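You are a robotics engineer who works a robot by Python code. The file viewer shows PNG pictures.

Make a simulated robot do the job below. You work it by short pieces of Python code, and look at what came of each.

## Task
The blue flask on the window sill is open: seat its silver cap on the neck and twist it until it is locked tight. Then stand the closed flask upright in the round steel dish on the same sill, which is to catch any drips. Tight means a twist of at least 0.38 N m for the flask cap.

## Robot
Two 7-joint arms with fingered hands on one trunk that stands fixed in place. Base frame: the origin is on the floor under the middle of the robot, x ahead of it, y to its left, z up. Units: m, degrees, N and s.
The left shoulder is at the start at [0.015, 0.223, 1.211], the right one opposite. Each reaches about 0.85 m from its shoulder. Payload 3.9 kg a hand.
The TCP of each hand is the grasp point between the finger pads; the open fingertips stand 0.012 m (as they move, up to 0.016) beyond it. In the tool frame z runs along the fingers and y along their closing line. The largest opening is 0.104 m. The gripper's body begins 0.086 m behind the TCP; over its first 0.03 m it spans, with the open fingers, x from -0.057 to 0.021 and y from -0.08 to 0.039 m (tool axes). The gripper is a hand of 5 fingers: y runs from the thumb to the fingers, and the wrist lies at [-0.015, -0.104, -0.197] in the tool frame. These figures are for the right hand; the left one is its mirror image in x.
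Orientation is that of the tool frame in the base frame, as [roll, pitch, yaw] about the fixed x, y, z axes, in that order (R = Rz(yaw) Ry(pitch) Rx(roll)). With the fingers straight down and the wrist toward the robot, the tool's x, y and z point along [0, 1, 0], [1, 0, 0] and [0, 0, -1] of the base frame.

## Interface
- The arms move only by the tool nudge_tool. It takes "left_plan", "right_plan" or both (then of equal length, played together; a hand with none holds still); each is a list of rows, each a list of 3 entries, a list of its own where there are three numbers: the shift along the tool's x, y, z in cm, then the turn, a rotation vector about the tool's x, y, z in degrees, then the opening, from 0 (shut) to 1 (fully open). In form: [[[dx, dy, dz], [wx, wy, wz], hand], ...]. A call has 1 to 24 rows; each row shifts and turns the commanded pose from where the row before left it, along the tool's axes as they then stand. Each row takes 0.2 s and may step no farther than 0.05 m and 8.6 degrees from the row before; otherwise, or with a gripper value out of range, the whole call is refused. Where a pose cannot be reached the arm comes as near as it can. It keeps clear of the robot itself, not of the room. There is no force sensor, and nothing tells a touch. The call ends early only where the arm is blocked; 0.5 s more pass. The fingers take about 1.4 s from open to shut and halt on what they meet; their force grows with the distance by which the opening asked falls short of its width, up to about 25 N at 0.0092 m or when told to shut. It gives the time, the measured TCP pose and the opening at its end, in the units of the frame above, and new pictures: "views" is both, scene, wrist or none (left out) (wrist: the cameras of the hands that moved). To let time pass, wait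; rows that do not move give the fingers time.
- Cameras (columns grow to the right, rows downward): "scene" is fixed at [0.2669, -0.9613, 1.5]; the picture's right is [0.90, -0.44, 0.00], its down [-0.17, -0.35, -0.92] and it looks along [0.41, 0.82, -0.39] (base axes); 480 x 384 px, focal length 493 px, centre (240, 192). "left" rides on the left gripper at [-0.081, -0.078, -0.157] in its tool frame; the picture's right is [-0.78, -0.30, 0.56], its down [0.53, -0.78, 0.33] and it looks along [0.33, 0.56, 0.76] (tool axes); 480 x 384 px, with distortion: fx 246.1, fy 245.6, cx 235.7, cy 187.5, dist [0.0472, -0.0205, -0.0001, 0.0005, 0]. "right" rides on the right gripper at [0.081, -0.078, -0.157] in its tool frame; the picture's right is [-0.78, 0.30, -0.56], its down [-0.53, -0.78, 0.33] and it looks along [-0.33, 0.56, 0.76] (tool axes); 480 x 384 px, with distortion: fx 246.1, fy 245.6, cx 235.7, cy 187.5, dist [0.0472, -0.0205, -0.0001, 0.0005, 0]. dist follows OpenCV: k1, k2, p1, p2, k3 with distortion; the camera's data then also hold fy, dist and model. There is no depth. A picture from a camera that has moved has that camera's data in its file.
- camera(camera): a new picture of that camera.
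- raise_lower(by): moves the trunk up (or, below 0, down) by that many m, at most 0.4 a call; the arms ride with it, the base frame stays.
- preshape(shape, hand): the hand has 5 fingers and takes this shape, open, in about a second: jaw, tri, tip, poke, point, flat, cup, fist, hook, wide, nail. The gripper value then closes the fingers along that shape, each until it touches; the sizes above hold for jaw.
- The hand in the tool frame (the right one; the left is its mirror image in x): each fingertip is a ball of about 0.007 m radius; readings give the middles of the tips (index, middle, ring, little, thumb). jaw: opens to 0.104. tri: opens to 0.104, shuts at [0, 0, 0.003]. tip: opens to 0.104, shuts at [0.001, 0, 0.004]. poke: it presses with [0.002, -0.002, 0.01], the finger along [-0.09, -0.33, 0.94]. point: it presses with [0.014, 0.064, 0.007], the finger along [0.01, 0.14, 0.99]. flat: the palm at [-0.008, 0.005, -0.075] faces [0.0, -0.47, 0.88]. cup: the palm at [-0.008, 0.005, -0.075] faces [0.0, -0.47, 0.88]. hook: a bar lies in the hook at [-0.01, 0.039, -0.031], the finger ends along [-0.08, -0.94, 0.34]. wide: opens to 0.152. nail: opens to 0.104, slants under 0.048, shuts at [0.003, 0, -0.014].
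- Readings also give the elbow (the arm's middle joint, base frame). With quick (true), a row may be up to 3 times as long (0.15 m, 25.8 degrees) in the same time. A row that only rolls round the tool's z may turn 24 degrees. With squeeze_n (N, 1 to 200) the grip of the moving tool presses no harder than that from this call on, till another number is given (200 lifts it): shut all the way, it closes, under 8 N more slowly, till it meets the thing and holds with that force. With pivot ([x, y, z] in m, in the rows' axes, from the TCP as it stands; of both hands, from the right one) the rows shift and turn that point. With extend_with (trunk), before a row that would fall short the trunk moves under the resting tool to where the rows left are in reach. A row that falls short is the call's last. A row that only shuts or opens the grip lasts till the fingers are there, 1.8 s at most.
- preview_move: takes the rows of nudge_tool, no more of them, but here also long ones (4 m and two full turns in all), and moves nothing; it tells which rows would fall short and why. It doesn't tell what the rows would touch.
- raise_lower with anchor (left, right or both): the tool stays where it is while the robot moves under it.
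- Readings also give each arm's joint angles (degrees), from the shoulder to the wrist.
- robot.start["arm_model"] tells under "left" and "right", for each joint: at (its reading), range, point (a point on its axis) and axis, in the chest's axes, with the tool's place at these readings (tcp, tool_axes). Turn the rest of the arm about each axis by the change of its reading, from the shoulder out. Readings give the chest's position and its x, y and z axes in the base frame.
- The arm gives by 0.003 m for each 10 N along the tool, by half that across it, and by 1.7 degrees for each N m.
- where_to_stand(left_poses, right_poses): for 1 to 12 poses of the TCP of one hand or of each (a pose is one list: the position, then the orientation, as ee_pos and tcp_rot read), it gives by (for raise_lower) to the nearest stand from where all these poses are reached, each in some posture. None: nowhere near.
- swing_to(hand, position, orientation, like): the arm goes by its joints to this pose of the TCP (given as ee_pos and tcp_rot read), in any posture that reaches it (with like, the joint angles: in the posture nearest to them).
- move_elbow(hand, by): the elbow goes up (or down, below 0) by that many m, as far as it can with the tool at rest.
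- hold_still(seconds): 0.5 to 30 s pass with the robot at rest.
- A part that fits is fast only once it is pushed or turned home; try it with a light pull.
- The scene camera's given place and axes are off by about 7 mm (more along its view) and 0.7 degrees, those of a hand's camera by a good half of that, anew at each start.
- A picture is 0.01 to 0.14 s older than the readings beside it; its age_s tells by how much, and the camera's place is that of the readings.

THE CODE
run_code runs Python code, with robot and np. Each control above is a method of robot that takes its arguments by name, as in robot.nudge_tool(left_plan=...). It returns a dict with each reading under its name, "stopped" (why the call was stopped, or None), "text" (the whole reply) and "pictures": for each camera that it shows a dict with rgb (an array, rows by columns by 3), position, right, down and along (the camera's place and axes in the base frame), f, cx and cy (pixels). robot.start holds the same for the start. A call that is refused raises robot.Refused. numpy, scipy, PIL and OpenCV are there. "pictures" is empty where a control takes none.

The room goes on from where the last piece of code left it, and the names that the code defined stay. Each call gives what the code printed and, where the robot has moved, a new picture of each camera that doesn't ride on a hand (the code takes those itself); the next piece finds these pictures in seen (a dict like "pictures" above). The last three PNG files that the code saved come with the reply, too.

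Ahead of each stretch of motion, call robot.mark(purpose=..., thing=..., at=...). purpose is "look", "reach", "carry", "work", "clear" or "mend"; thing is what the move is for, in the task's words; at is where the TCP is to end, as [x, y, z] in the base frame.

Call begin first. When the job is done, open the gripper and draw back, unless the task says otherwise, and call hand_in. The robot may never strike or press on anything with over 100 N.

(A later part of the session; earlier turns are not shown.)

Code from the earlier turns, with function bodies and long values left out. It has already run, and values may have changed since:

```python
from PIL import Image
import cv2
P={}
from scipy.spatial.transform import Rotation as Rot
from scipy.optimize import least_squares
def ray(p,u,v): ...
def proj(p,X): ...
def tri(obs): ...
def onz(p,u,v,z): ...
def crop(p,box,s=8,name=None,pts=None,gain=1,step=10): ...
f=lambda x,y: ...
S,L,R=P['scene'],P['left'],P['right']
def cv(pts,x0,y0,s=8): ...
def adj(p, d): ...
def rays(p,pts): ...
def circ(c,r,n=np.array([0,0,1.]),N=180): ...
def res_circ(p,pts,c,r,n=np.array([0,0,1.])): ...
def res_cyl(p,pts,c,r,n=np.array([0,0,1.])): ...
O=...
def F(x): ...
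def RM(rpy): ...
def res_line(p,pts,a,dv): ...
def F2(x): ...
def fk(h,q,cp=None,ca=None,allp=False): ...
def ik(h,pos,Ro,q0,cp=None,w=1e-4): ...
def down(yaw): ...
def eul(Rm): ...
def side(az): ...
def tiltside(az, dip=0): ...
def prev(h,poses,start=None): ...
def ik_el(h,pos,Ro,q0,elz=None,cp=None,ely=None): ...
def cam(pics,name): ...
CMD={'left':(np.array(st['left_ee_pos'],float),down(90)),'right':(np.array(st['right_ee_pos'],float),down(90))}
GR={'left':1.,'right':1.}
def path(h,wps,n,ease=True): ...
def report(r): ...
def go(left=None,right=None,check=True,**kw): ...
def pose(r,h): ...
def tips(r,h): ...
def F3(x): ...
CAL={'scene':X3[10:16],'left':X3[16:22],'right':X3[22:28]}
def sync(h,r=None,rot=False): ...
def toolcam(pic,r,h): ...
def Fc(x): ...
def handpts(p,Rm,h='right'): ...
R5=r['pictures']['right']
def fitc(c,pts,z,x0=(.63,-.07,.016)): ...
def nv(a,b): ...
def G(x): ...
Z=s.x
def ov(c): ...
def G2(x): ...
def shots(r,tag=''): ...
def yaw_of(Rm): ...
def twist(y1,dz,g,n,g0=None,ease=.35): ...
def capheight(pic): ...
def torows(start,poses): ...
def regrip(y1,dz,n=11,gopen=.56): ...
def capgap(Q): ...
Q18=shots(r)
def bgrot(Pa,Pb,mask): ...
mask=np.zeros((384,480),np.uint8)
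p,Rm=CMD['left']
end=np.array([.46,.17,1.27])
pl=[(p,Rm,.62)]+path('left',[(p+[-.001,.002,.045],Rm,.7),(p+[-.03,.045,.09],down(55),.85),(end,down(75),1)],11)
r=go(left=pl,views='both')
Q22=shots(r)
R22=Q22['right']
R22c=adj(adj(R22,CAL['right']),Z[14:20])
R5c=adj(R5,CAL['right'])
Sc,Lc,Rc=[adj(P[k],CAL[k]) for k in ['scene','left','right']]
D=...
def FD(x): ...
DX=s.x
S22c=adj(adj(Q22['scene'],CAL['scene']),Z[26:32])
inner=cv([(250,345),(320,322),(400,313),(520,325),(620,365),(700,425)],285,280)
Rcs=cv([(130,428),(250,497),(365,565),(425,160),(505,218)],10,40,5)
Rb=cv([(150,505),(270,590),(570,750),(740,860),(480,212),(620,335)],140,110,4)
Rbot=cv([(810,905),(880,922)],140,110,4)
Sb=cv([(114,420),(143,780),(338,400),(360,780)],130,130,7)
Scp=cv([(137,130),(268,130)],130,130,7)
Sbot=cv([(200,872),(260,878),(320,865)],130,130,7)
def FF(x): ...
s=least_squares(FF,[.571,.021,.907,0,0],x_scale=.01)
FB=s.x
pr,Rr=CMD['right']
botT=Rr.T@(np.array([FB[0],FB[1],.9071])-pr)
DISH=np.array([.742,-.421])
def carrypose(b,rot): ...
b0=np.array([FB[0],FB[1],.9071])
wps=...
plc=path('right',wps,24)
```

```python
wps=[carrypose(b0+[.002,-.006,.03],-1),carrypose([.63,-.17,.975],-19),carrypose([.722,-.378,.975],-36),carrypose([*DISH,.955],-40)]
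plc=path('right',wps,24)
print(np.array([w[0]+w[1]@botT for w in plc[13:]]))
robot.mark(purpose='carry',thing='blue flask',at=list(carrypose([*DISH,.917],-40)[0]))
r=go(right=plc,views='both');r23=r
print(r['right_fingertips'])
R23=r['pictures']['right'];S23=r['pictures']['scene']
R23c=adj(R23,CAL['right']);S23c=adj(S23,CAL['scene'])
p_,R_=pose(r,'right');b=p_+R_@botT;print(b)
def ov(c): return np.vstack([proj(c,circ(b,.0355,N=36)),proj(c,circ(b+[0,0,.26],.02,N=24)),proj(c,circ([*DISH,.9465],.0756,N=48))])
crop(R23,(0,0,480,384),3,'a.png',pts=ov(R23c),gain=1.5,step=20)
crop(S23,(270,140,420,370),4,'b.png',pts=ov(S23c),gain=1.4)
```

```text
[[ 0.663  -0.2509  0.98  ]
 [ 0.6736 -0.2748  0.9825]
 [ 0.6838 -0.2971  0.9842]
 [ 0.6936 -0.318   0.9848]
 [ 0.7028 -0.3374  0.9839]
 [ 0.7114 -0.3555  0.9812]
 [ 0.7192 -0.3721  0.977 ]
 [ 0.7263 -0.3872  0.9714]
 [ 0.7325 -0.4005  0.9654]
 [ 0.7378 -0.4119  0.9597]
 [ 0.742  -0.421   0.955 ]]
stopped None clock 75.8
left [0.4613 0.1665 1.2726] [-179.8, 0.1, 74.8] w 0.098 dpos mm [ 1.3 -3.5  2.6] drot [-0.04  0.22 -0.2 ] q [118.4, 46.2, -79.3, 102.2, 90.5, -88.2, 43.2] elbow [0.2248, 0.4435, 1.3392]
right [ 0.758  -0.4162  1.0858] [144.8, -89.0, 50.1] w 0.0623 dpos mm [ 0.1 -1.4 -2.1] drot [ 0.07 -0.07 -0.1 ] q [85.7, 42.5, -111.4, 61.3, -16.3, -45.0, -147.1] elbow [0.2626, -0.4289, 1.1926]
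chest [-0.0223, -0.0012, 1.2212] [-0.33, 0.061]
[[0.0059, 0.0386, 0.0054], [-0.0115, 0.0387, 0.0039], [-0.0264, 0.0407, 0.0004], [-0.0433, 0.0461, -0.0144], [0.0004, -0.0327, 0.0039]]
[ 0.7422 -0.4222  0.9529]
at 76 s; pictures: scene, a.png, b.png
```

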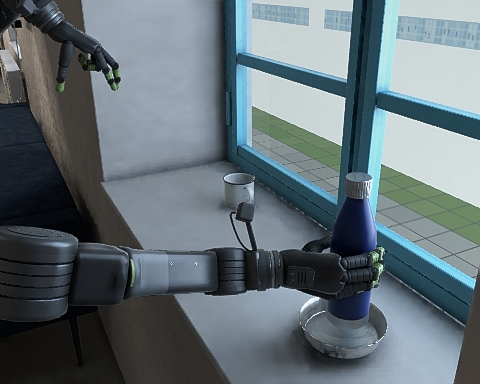

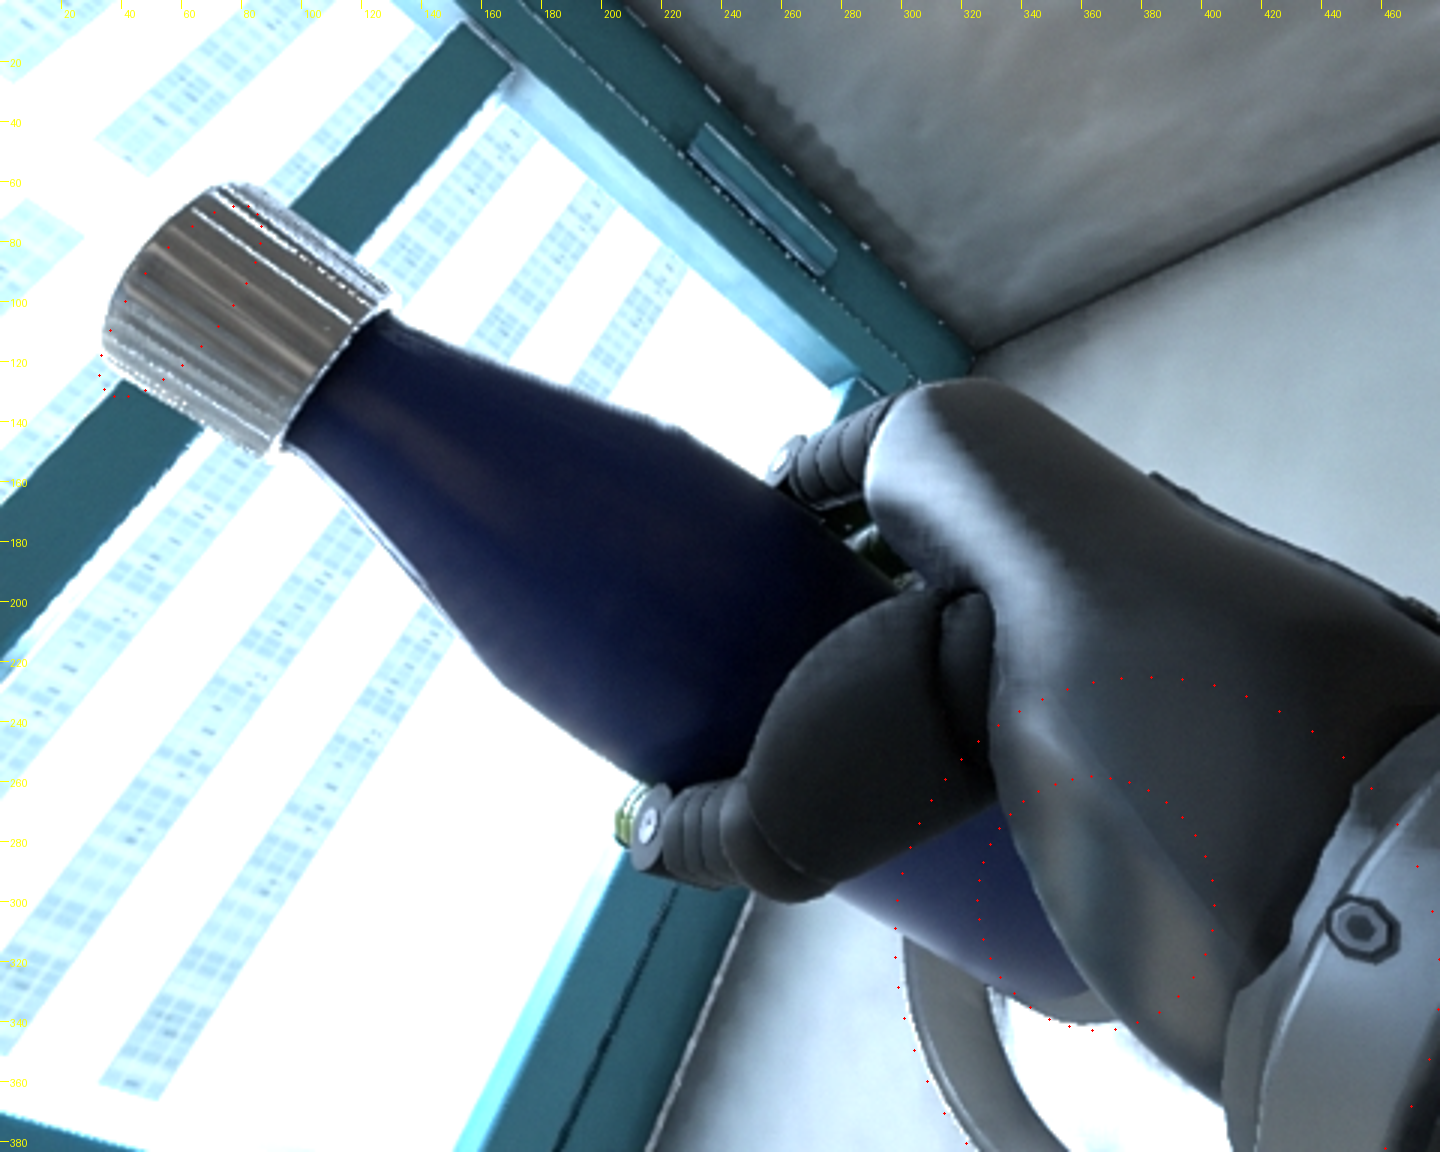

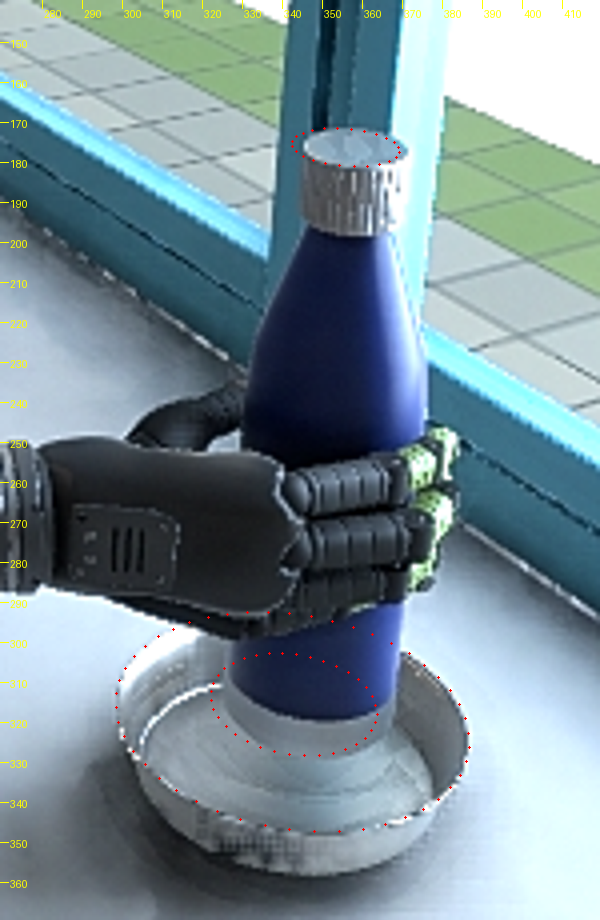

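```python
sync('right');p,Rm=CMD['right']
t=p+[-.003,.002,-.038]
robot.mark(purpose='carry',thing='blue flask',at=list(t))
pl=[(p+np.array([-.003,.002,0])*min(1,(i+1)/3)+[0,0,-dz],Rm,0) for i,dz in enumerate([.005,.013,.021,.028,.033,.036,.038])]
r=go(right=pl,views='both');r24=r
R24=r['pictures']['right'];S24=r['pictures']['scene']
p_,R_=pose(r,'right');b=p_+R_@botT;print(b)
ims=[crop(S_,(290,160,400,370),5,gain=1.4) for S_ in (S23,S24)]
im=Image.new('RGB',(1100,1050));im.paste(ims[0],(0,0));im.paste(ims[1],(550,0));im.save('a.png')
crop(R24,(260,270,420,384),6,'b.png',gain=1.2)
def shift(Pa,Pb,box):
    x0,y0,x1,y1=box
    a=cv2.cvtColor(Pa['rgb'],cv2.COLOR_RGB2GRAY).astype(np.float32);b=cv2.cvtColor(Pb['rgb'],cv2.COLOR_RGB2GRAY).astype(np.float32)
    m=cv2.matchTemplate(b,a[y0:y1,x0:x1],cv2.TM_CCOEFF_NORMED);j,i=np.unravel_index(m.argmax(),m.shape)
    sub=lambda l,c,r_:(l-r_)/(2*(l-2*c+r_))
    return np.array([i+sub(m[j,i-1],m[j,i],m[j,i+1])-x0,j+sub(m[j-1,i],m[j,i],m[j+1,i])-y0]),m.max()
print('hand shift px',shift(S23,S24,(288,262,350,292)),'expected',proj(S23c,t-Rm[:,2]*.08)-proj(S23c,p-Rm[:,2]*.08))
```

```text
stopped None clock 77.8
left [0.4607 0.1681 1.2705] [-179.8, 0.1, 74.8] w 0.098 dpos mm [ 0.7 -1.9  0.5] drot [-0.04  0.22 -0.2 ] q [119.2, 45.7, -78.9, 101.0, 91.0, -89.0, 42.6] elbow [0.2269, 0.4448, 1.3296]
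right [ 0.7556 -0.415   1.0535] [132.1, -88.9, 62.7] w 0.0628 dpos mm [ 0.6 -0.8  5.7] drot [-0.14 -0.21 -0.2 ] q [82.7, 41.4, -110.8, 59.3, -19.5, -45.8, -144.0] elbow [0.2693, -0.4272, 1.1711]
chest [-0.0237, 0.0001, 1.2132] [-0.328, 0.064]
[ 0.7401 -0.4215  0.9206]
hand shift px (array([-3.8936, 16.7805]), np.float32(0.85171384)) expected [[-3.7639 20.4751]]
at 78 s; pictures: scene, a.png, b.png
```

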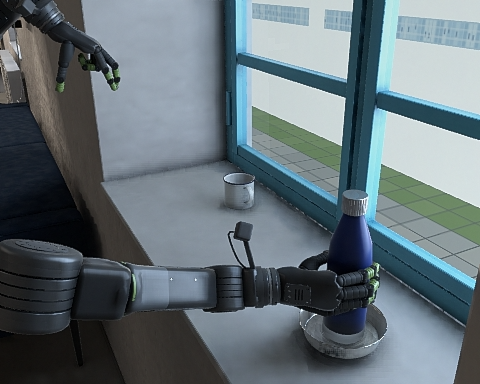

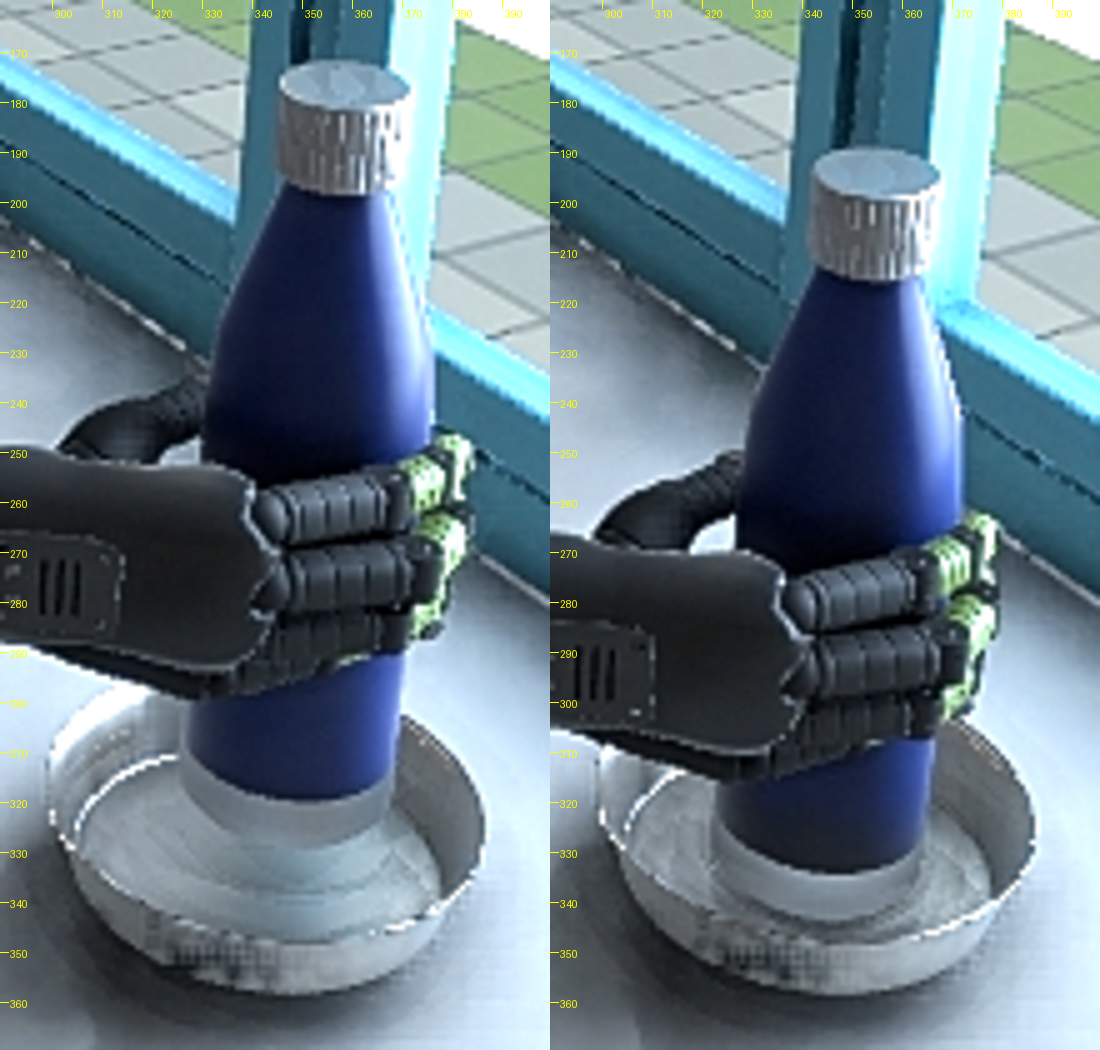

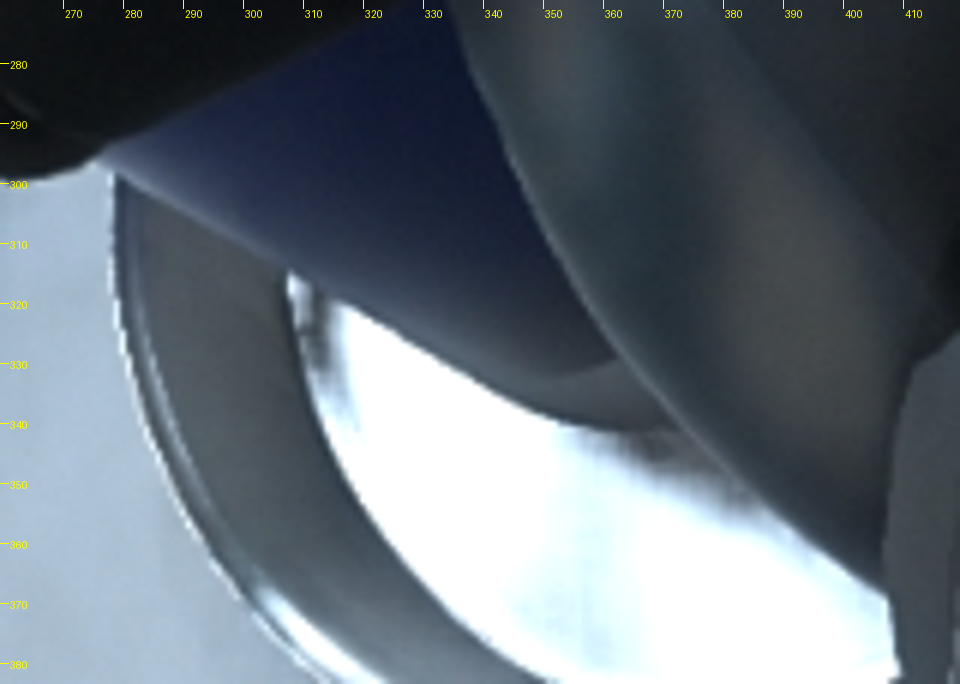

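```python
print('cap in right cam',shift(R23,R24,(70,85,135,150)))
print('flask foot in right cam',shift(R23,R24,(338,322,368,338)))
print('cap in scene',shift(S23,S24,(347,174,369,200)),'expected',proj(S23c,t+[-.015,0,.12])-proj(S23c,p+[-.015,0,.12]))
print('dish in scene',shift(S23,S24,(305,340,380,362)))
pts=np.vstack([proj(S23c,circ([.7435,-.422,z],.0355,N=48)) for z in (.917,)])
crop(S24,(295,305,392,365),12,'a.png',gain=1.6)
crop(S24,(295,305,392,365),12,'b.png',gain=1.6,pts=pts)
ims=[crop(R_,(20,40,200,200),3,gain=1.4) for R_ in (R23,R24)]
im=Image.new('RGB',(1080,480));im.paste(ims[0],(0,0));im.paste(ims[1],(540,0));im.save('c.png')
print(r24['right_fingertips'])
```

```text
cap in right cam (array([-4.4276, -0.0359]), np.float32(0.9476819))
flask foot in right cam (array([0.7053, 0.1484]), np.float32(0.97843295))
cap in scene (array([-3.9404, 17.605 ]), np.float32(0.91825557)) expected [[-4.3822 22.2291]]
dish in scene (array([-0.0952,  0.0816]), np.float32(0.92322737))
[[0.0073, 0.0388, 0.0052], [-0.01, 0.0382, 0.0041], [-0.0266, 0.041, -0.0013], [-0.042, 0.0466, -0.014], [0.0018, -0.0336, 0.004]]
at 78 s; pictures: a.png, b.png, c.png
```

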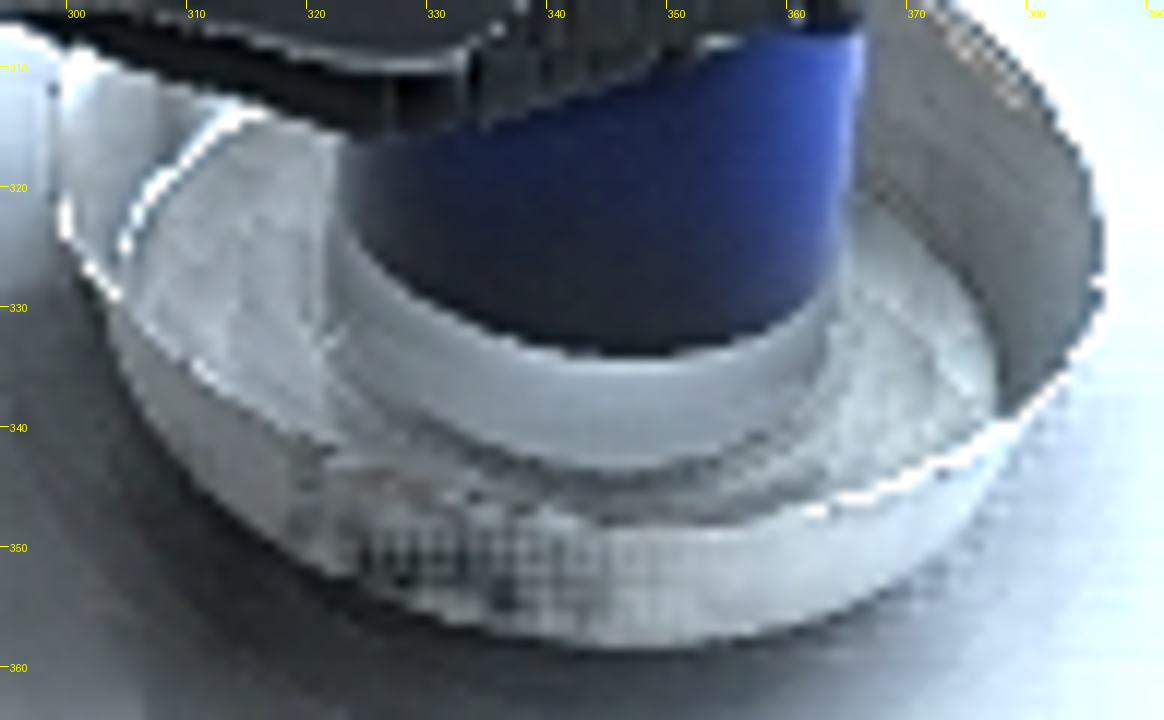

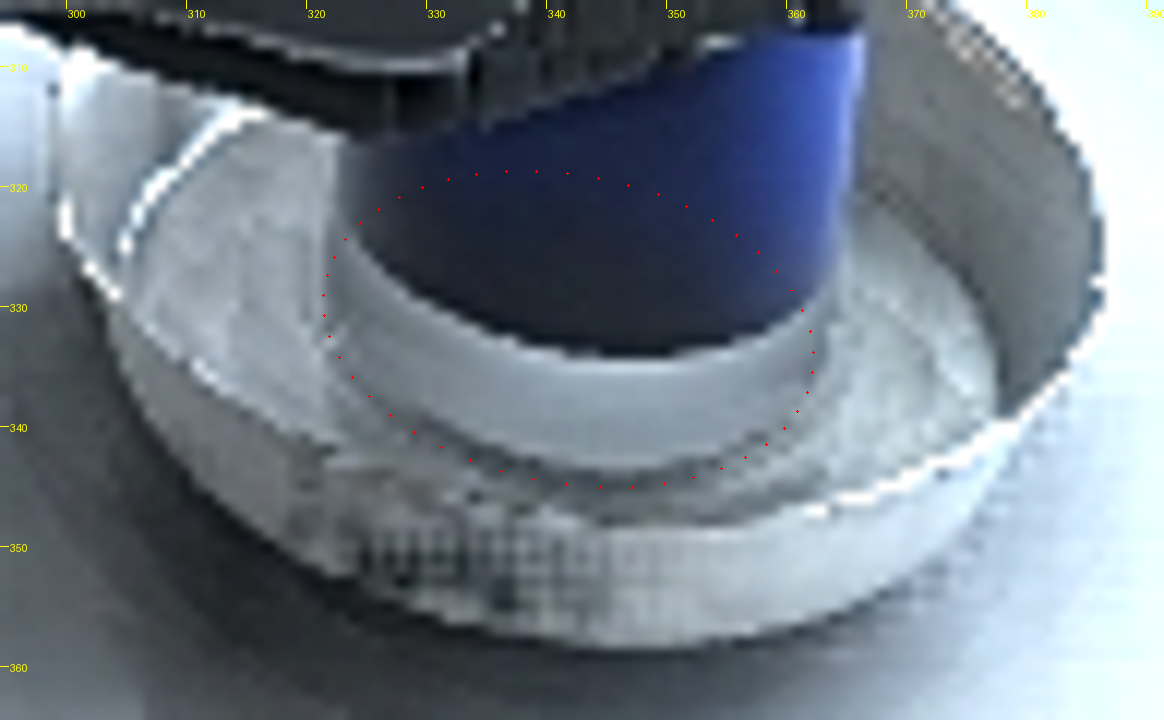

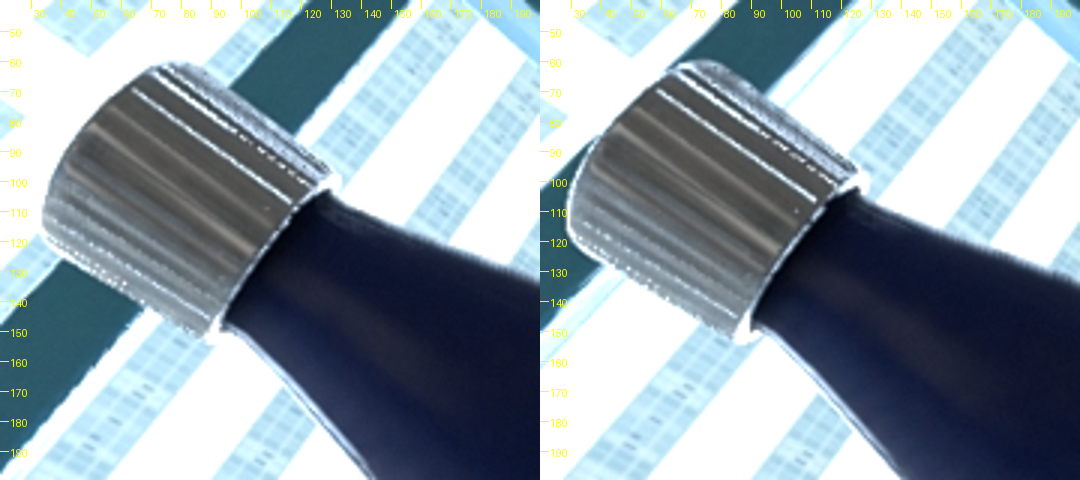

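```python
p,Rm=CMD['right']
p1=p+[0,0,.004]
end=p1-Rm[:,2]*.17+[0,0,.04]
robot.mark(purpose='clear',thing='blue flask',at=list(end))
CMD['right']=(p1,Rm);GR['right']=1
back=path('right',[(p1-Rm[:,2]*.07+[0,0,.004],Rm,1),(end,Rm,1)],10)
CMD['right']=(p,Rm);GR['right']=0
r=go(right=[(p1,Rm,0),(p1,Rm,1)]+back,views='both');r25=r
if r:
    R25=r['pictures']['right'];S25=r['pictures']['scene']
    crop(S25,(280,170,410,375),5,'a.png',gain=1.4)
    Image.fromarray(np.clip(R25['rgb']*1.3,0,255).astype(np.uint8)).resize((1200,960),Image.BICUBIC).save('b.png')
    print('dish',shift(S,S25,(305,340,380,362)),'mug',shift(S,S25,(222,170,257,211)))
```

```text
stopped None clock 82.1
left [0.4604 0.1661 1.2711] [-179.8, 0.0, 74.8] w 0.098 dpos mm [ 0.4 -3.9  1.1] drot [ 0.05  0.19 -0.2 ] q [119.0, 45.7, -78.9, 101.0, 90.9, -88.9, 42.6] elbow [0.2269, 0.4448, 1.3296]
right [ 0.5903 -0.4582  1.0945] [149.4, -88.9, 45.4] w 0.0985 dpos mm [-0.5 -0.   0. ] drot [ 0.06  0.06 -0.2 ] q [89.6, 73.8, -112.8, 103.2, -22.4, -56.2, -153.1] elbow [0.1234, -0.5326, 1.2022]
chest [-0.0251, -0.0018, 1.2143] [-0.328, 0.064]
dish (array([-0.0411,  0.0655]), np.float32(0.92782617)) mug (array([-0.0004, -0.0077]), np.float32(0.997884))
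at 82 s; pictures: scene, a.png, b.png
```

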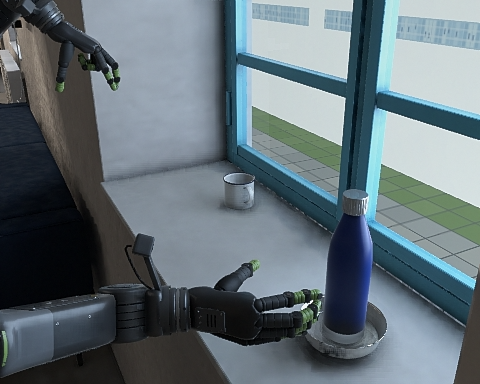

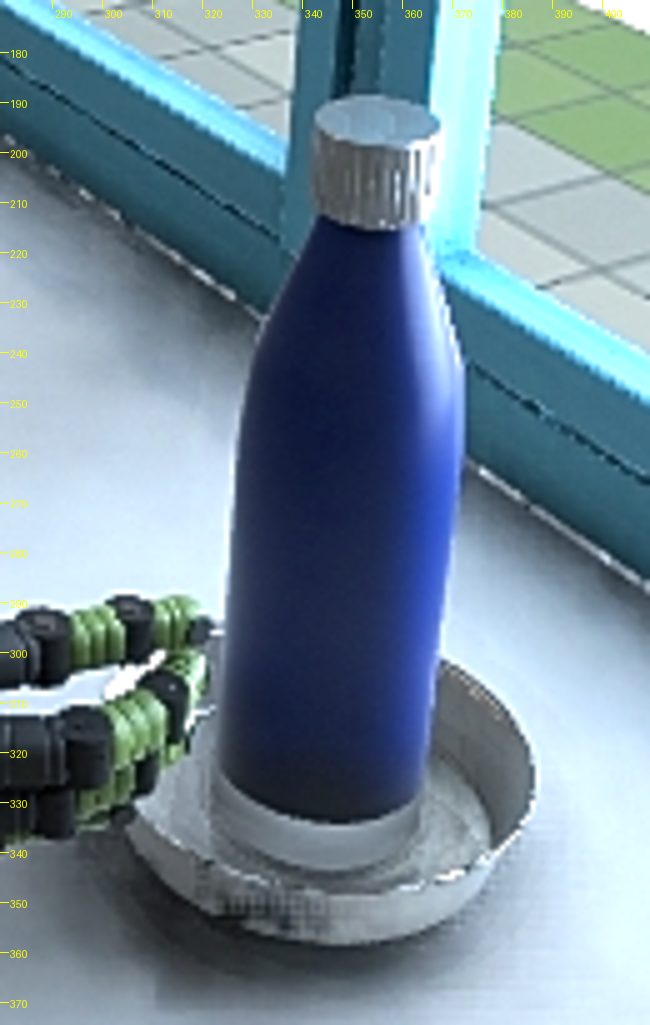

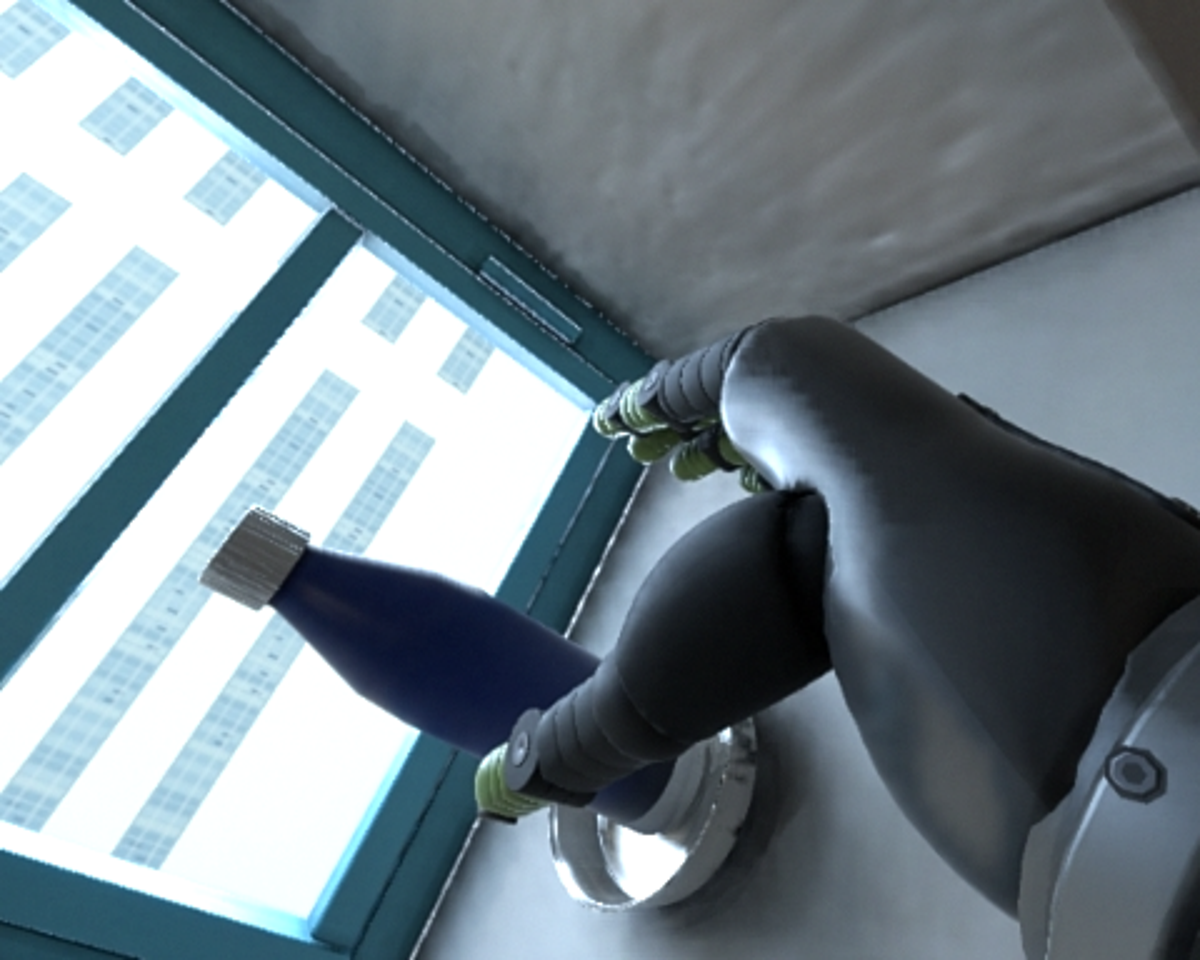

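```python
S26=robot.camera(camera='scene')['pictures']['scene'];R26=robot.camera(camera='right')['pictures']['right']
print('rest',shift(S25,S26,(342,190,368,216)))
c1=adj(S26,CAL['scene']);c2=adj(R26,CAL['right'])
top,e=tri([(c1,*cv([(377,120)],280,170,5)[0]),(c2,*f(226,545))]);print('cap top',top,e)
def ov(c): return np.vstack([proj(c,circ([top[0],top[1],z],rad,N=36)) for z,rad in [(top[2],.02),(top[2]-.1,.0356),(top[2]-.261,.0355)]])
crop(S26,(280,170,410,375),5,'a.png',gain=1.4,pts=ov(c1))
crop(R26,(60,180,320,384),4,'b.png',gain=1.5,pts=ov(c2))
```

```text
rest (array([0.0279, 0.0082]), np.float32(0.9997976))
cap top [ 0.7461 -0.4187  1.183 ] [0.0009, 0.0009]
at 82 s; pictures: a.png, b.png
```

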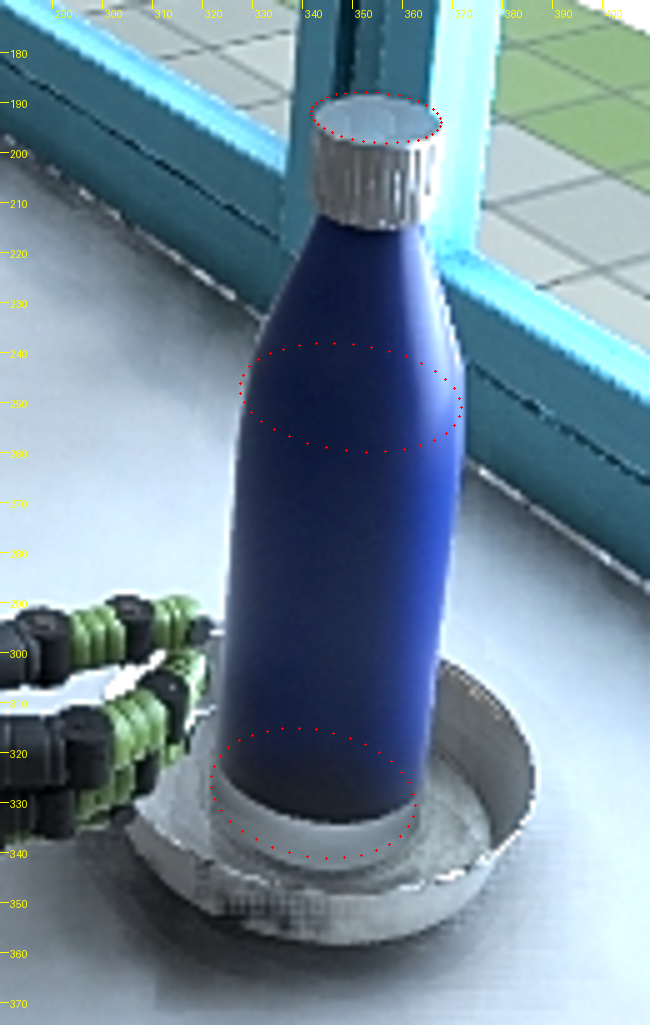

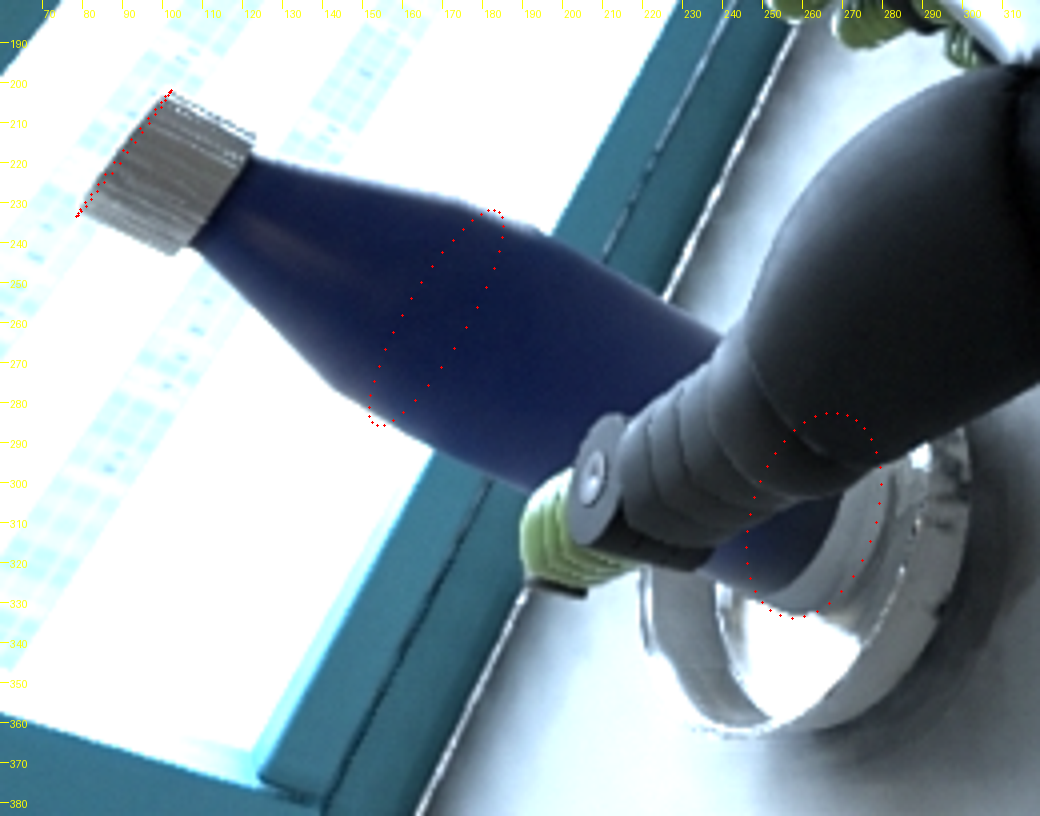

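Request:
hand_in()

```text
Handed in.
```

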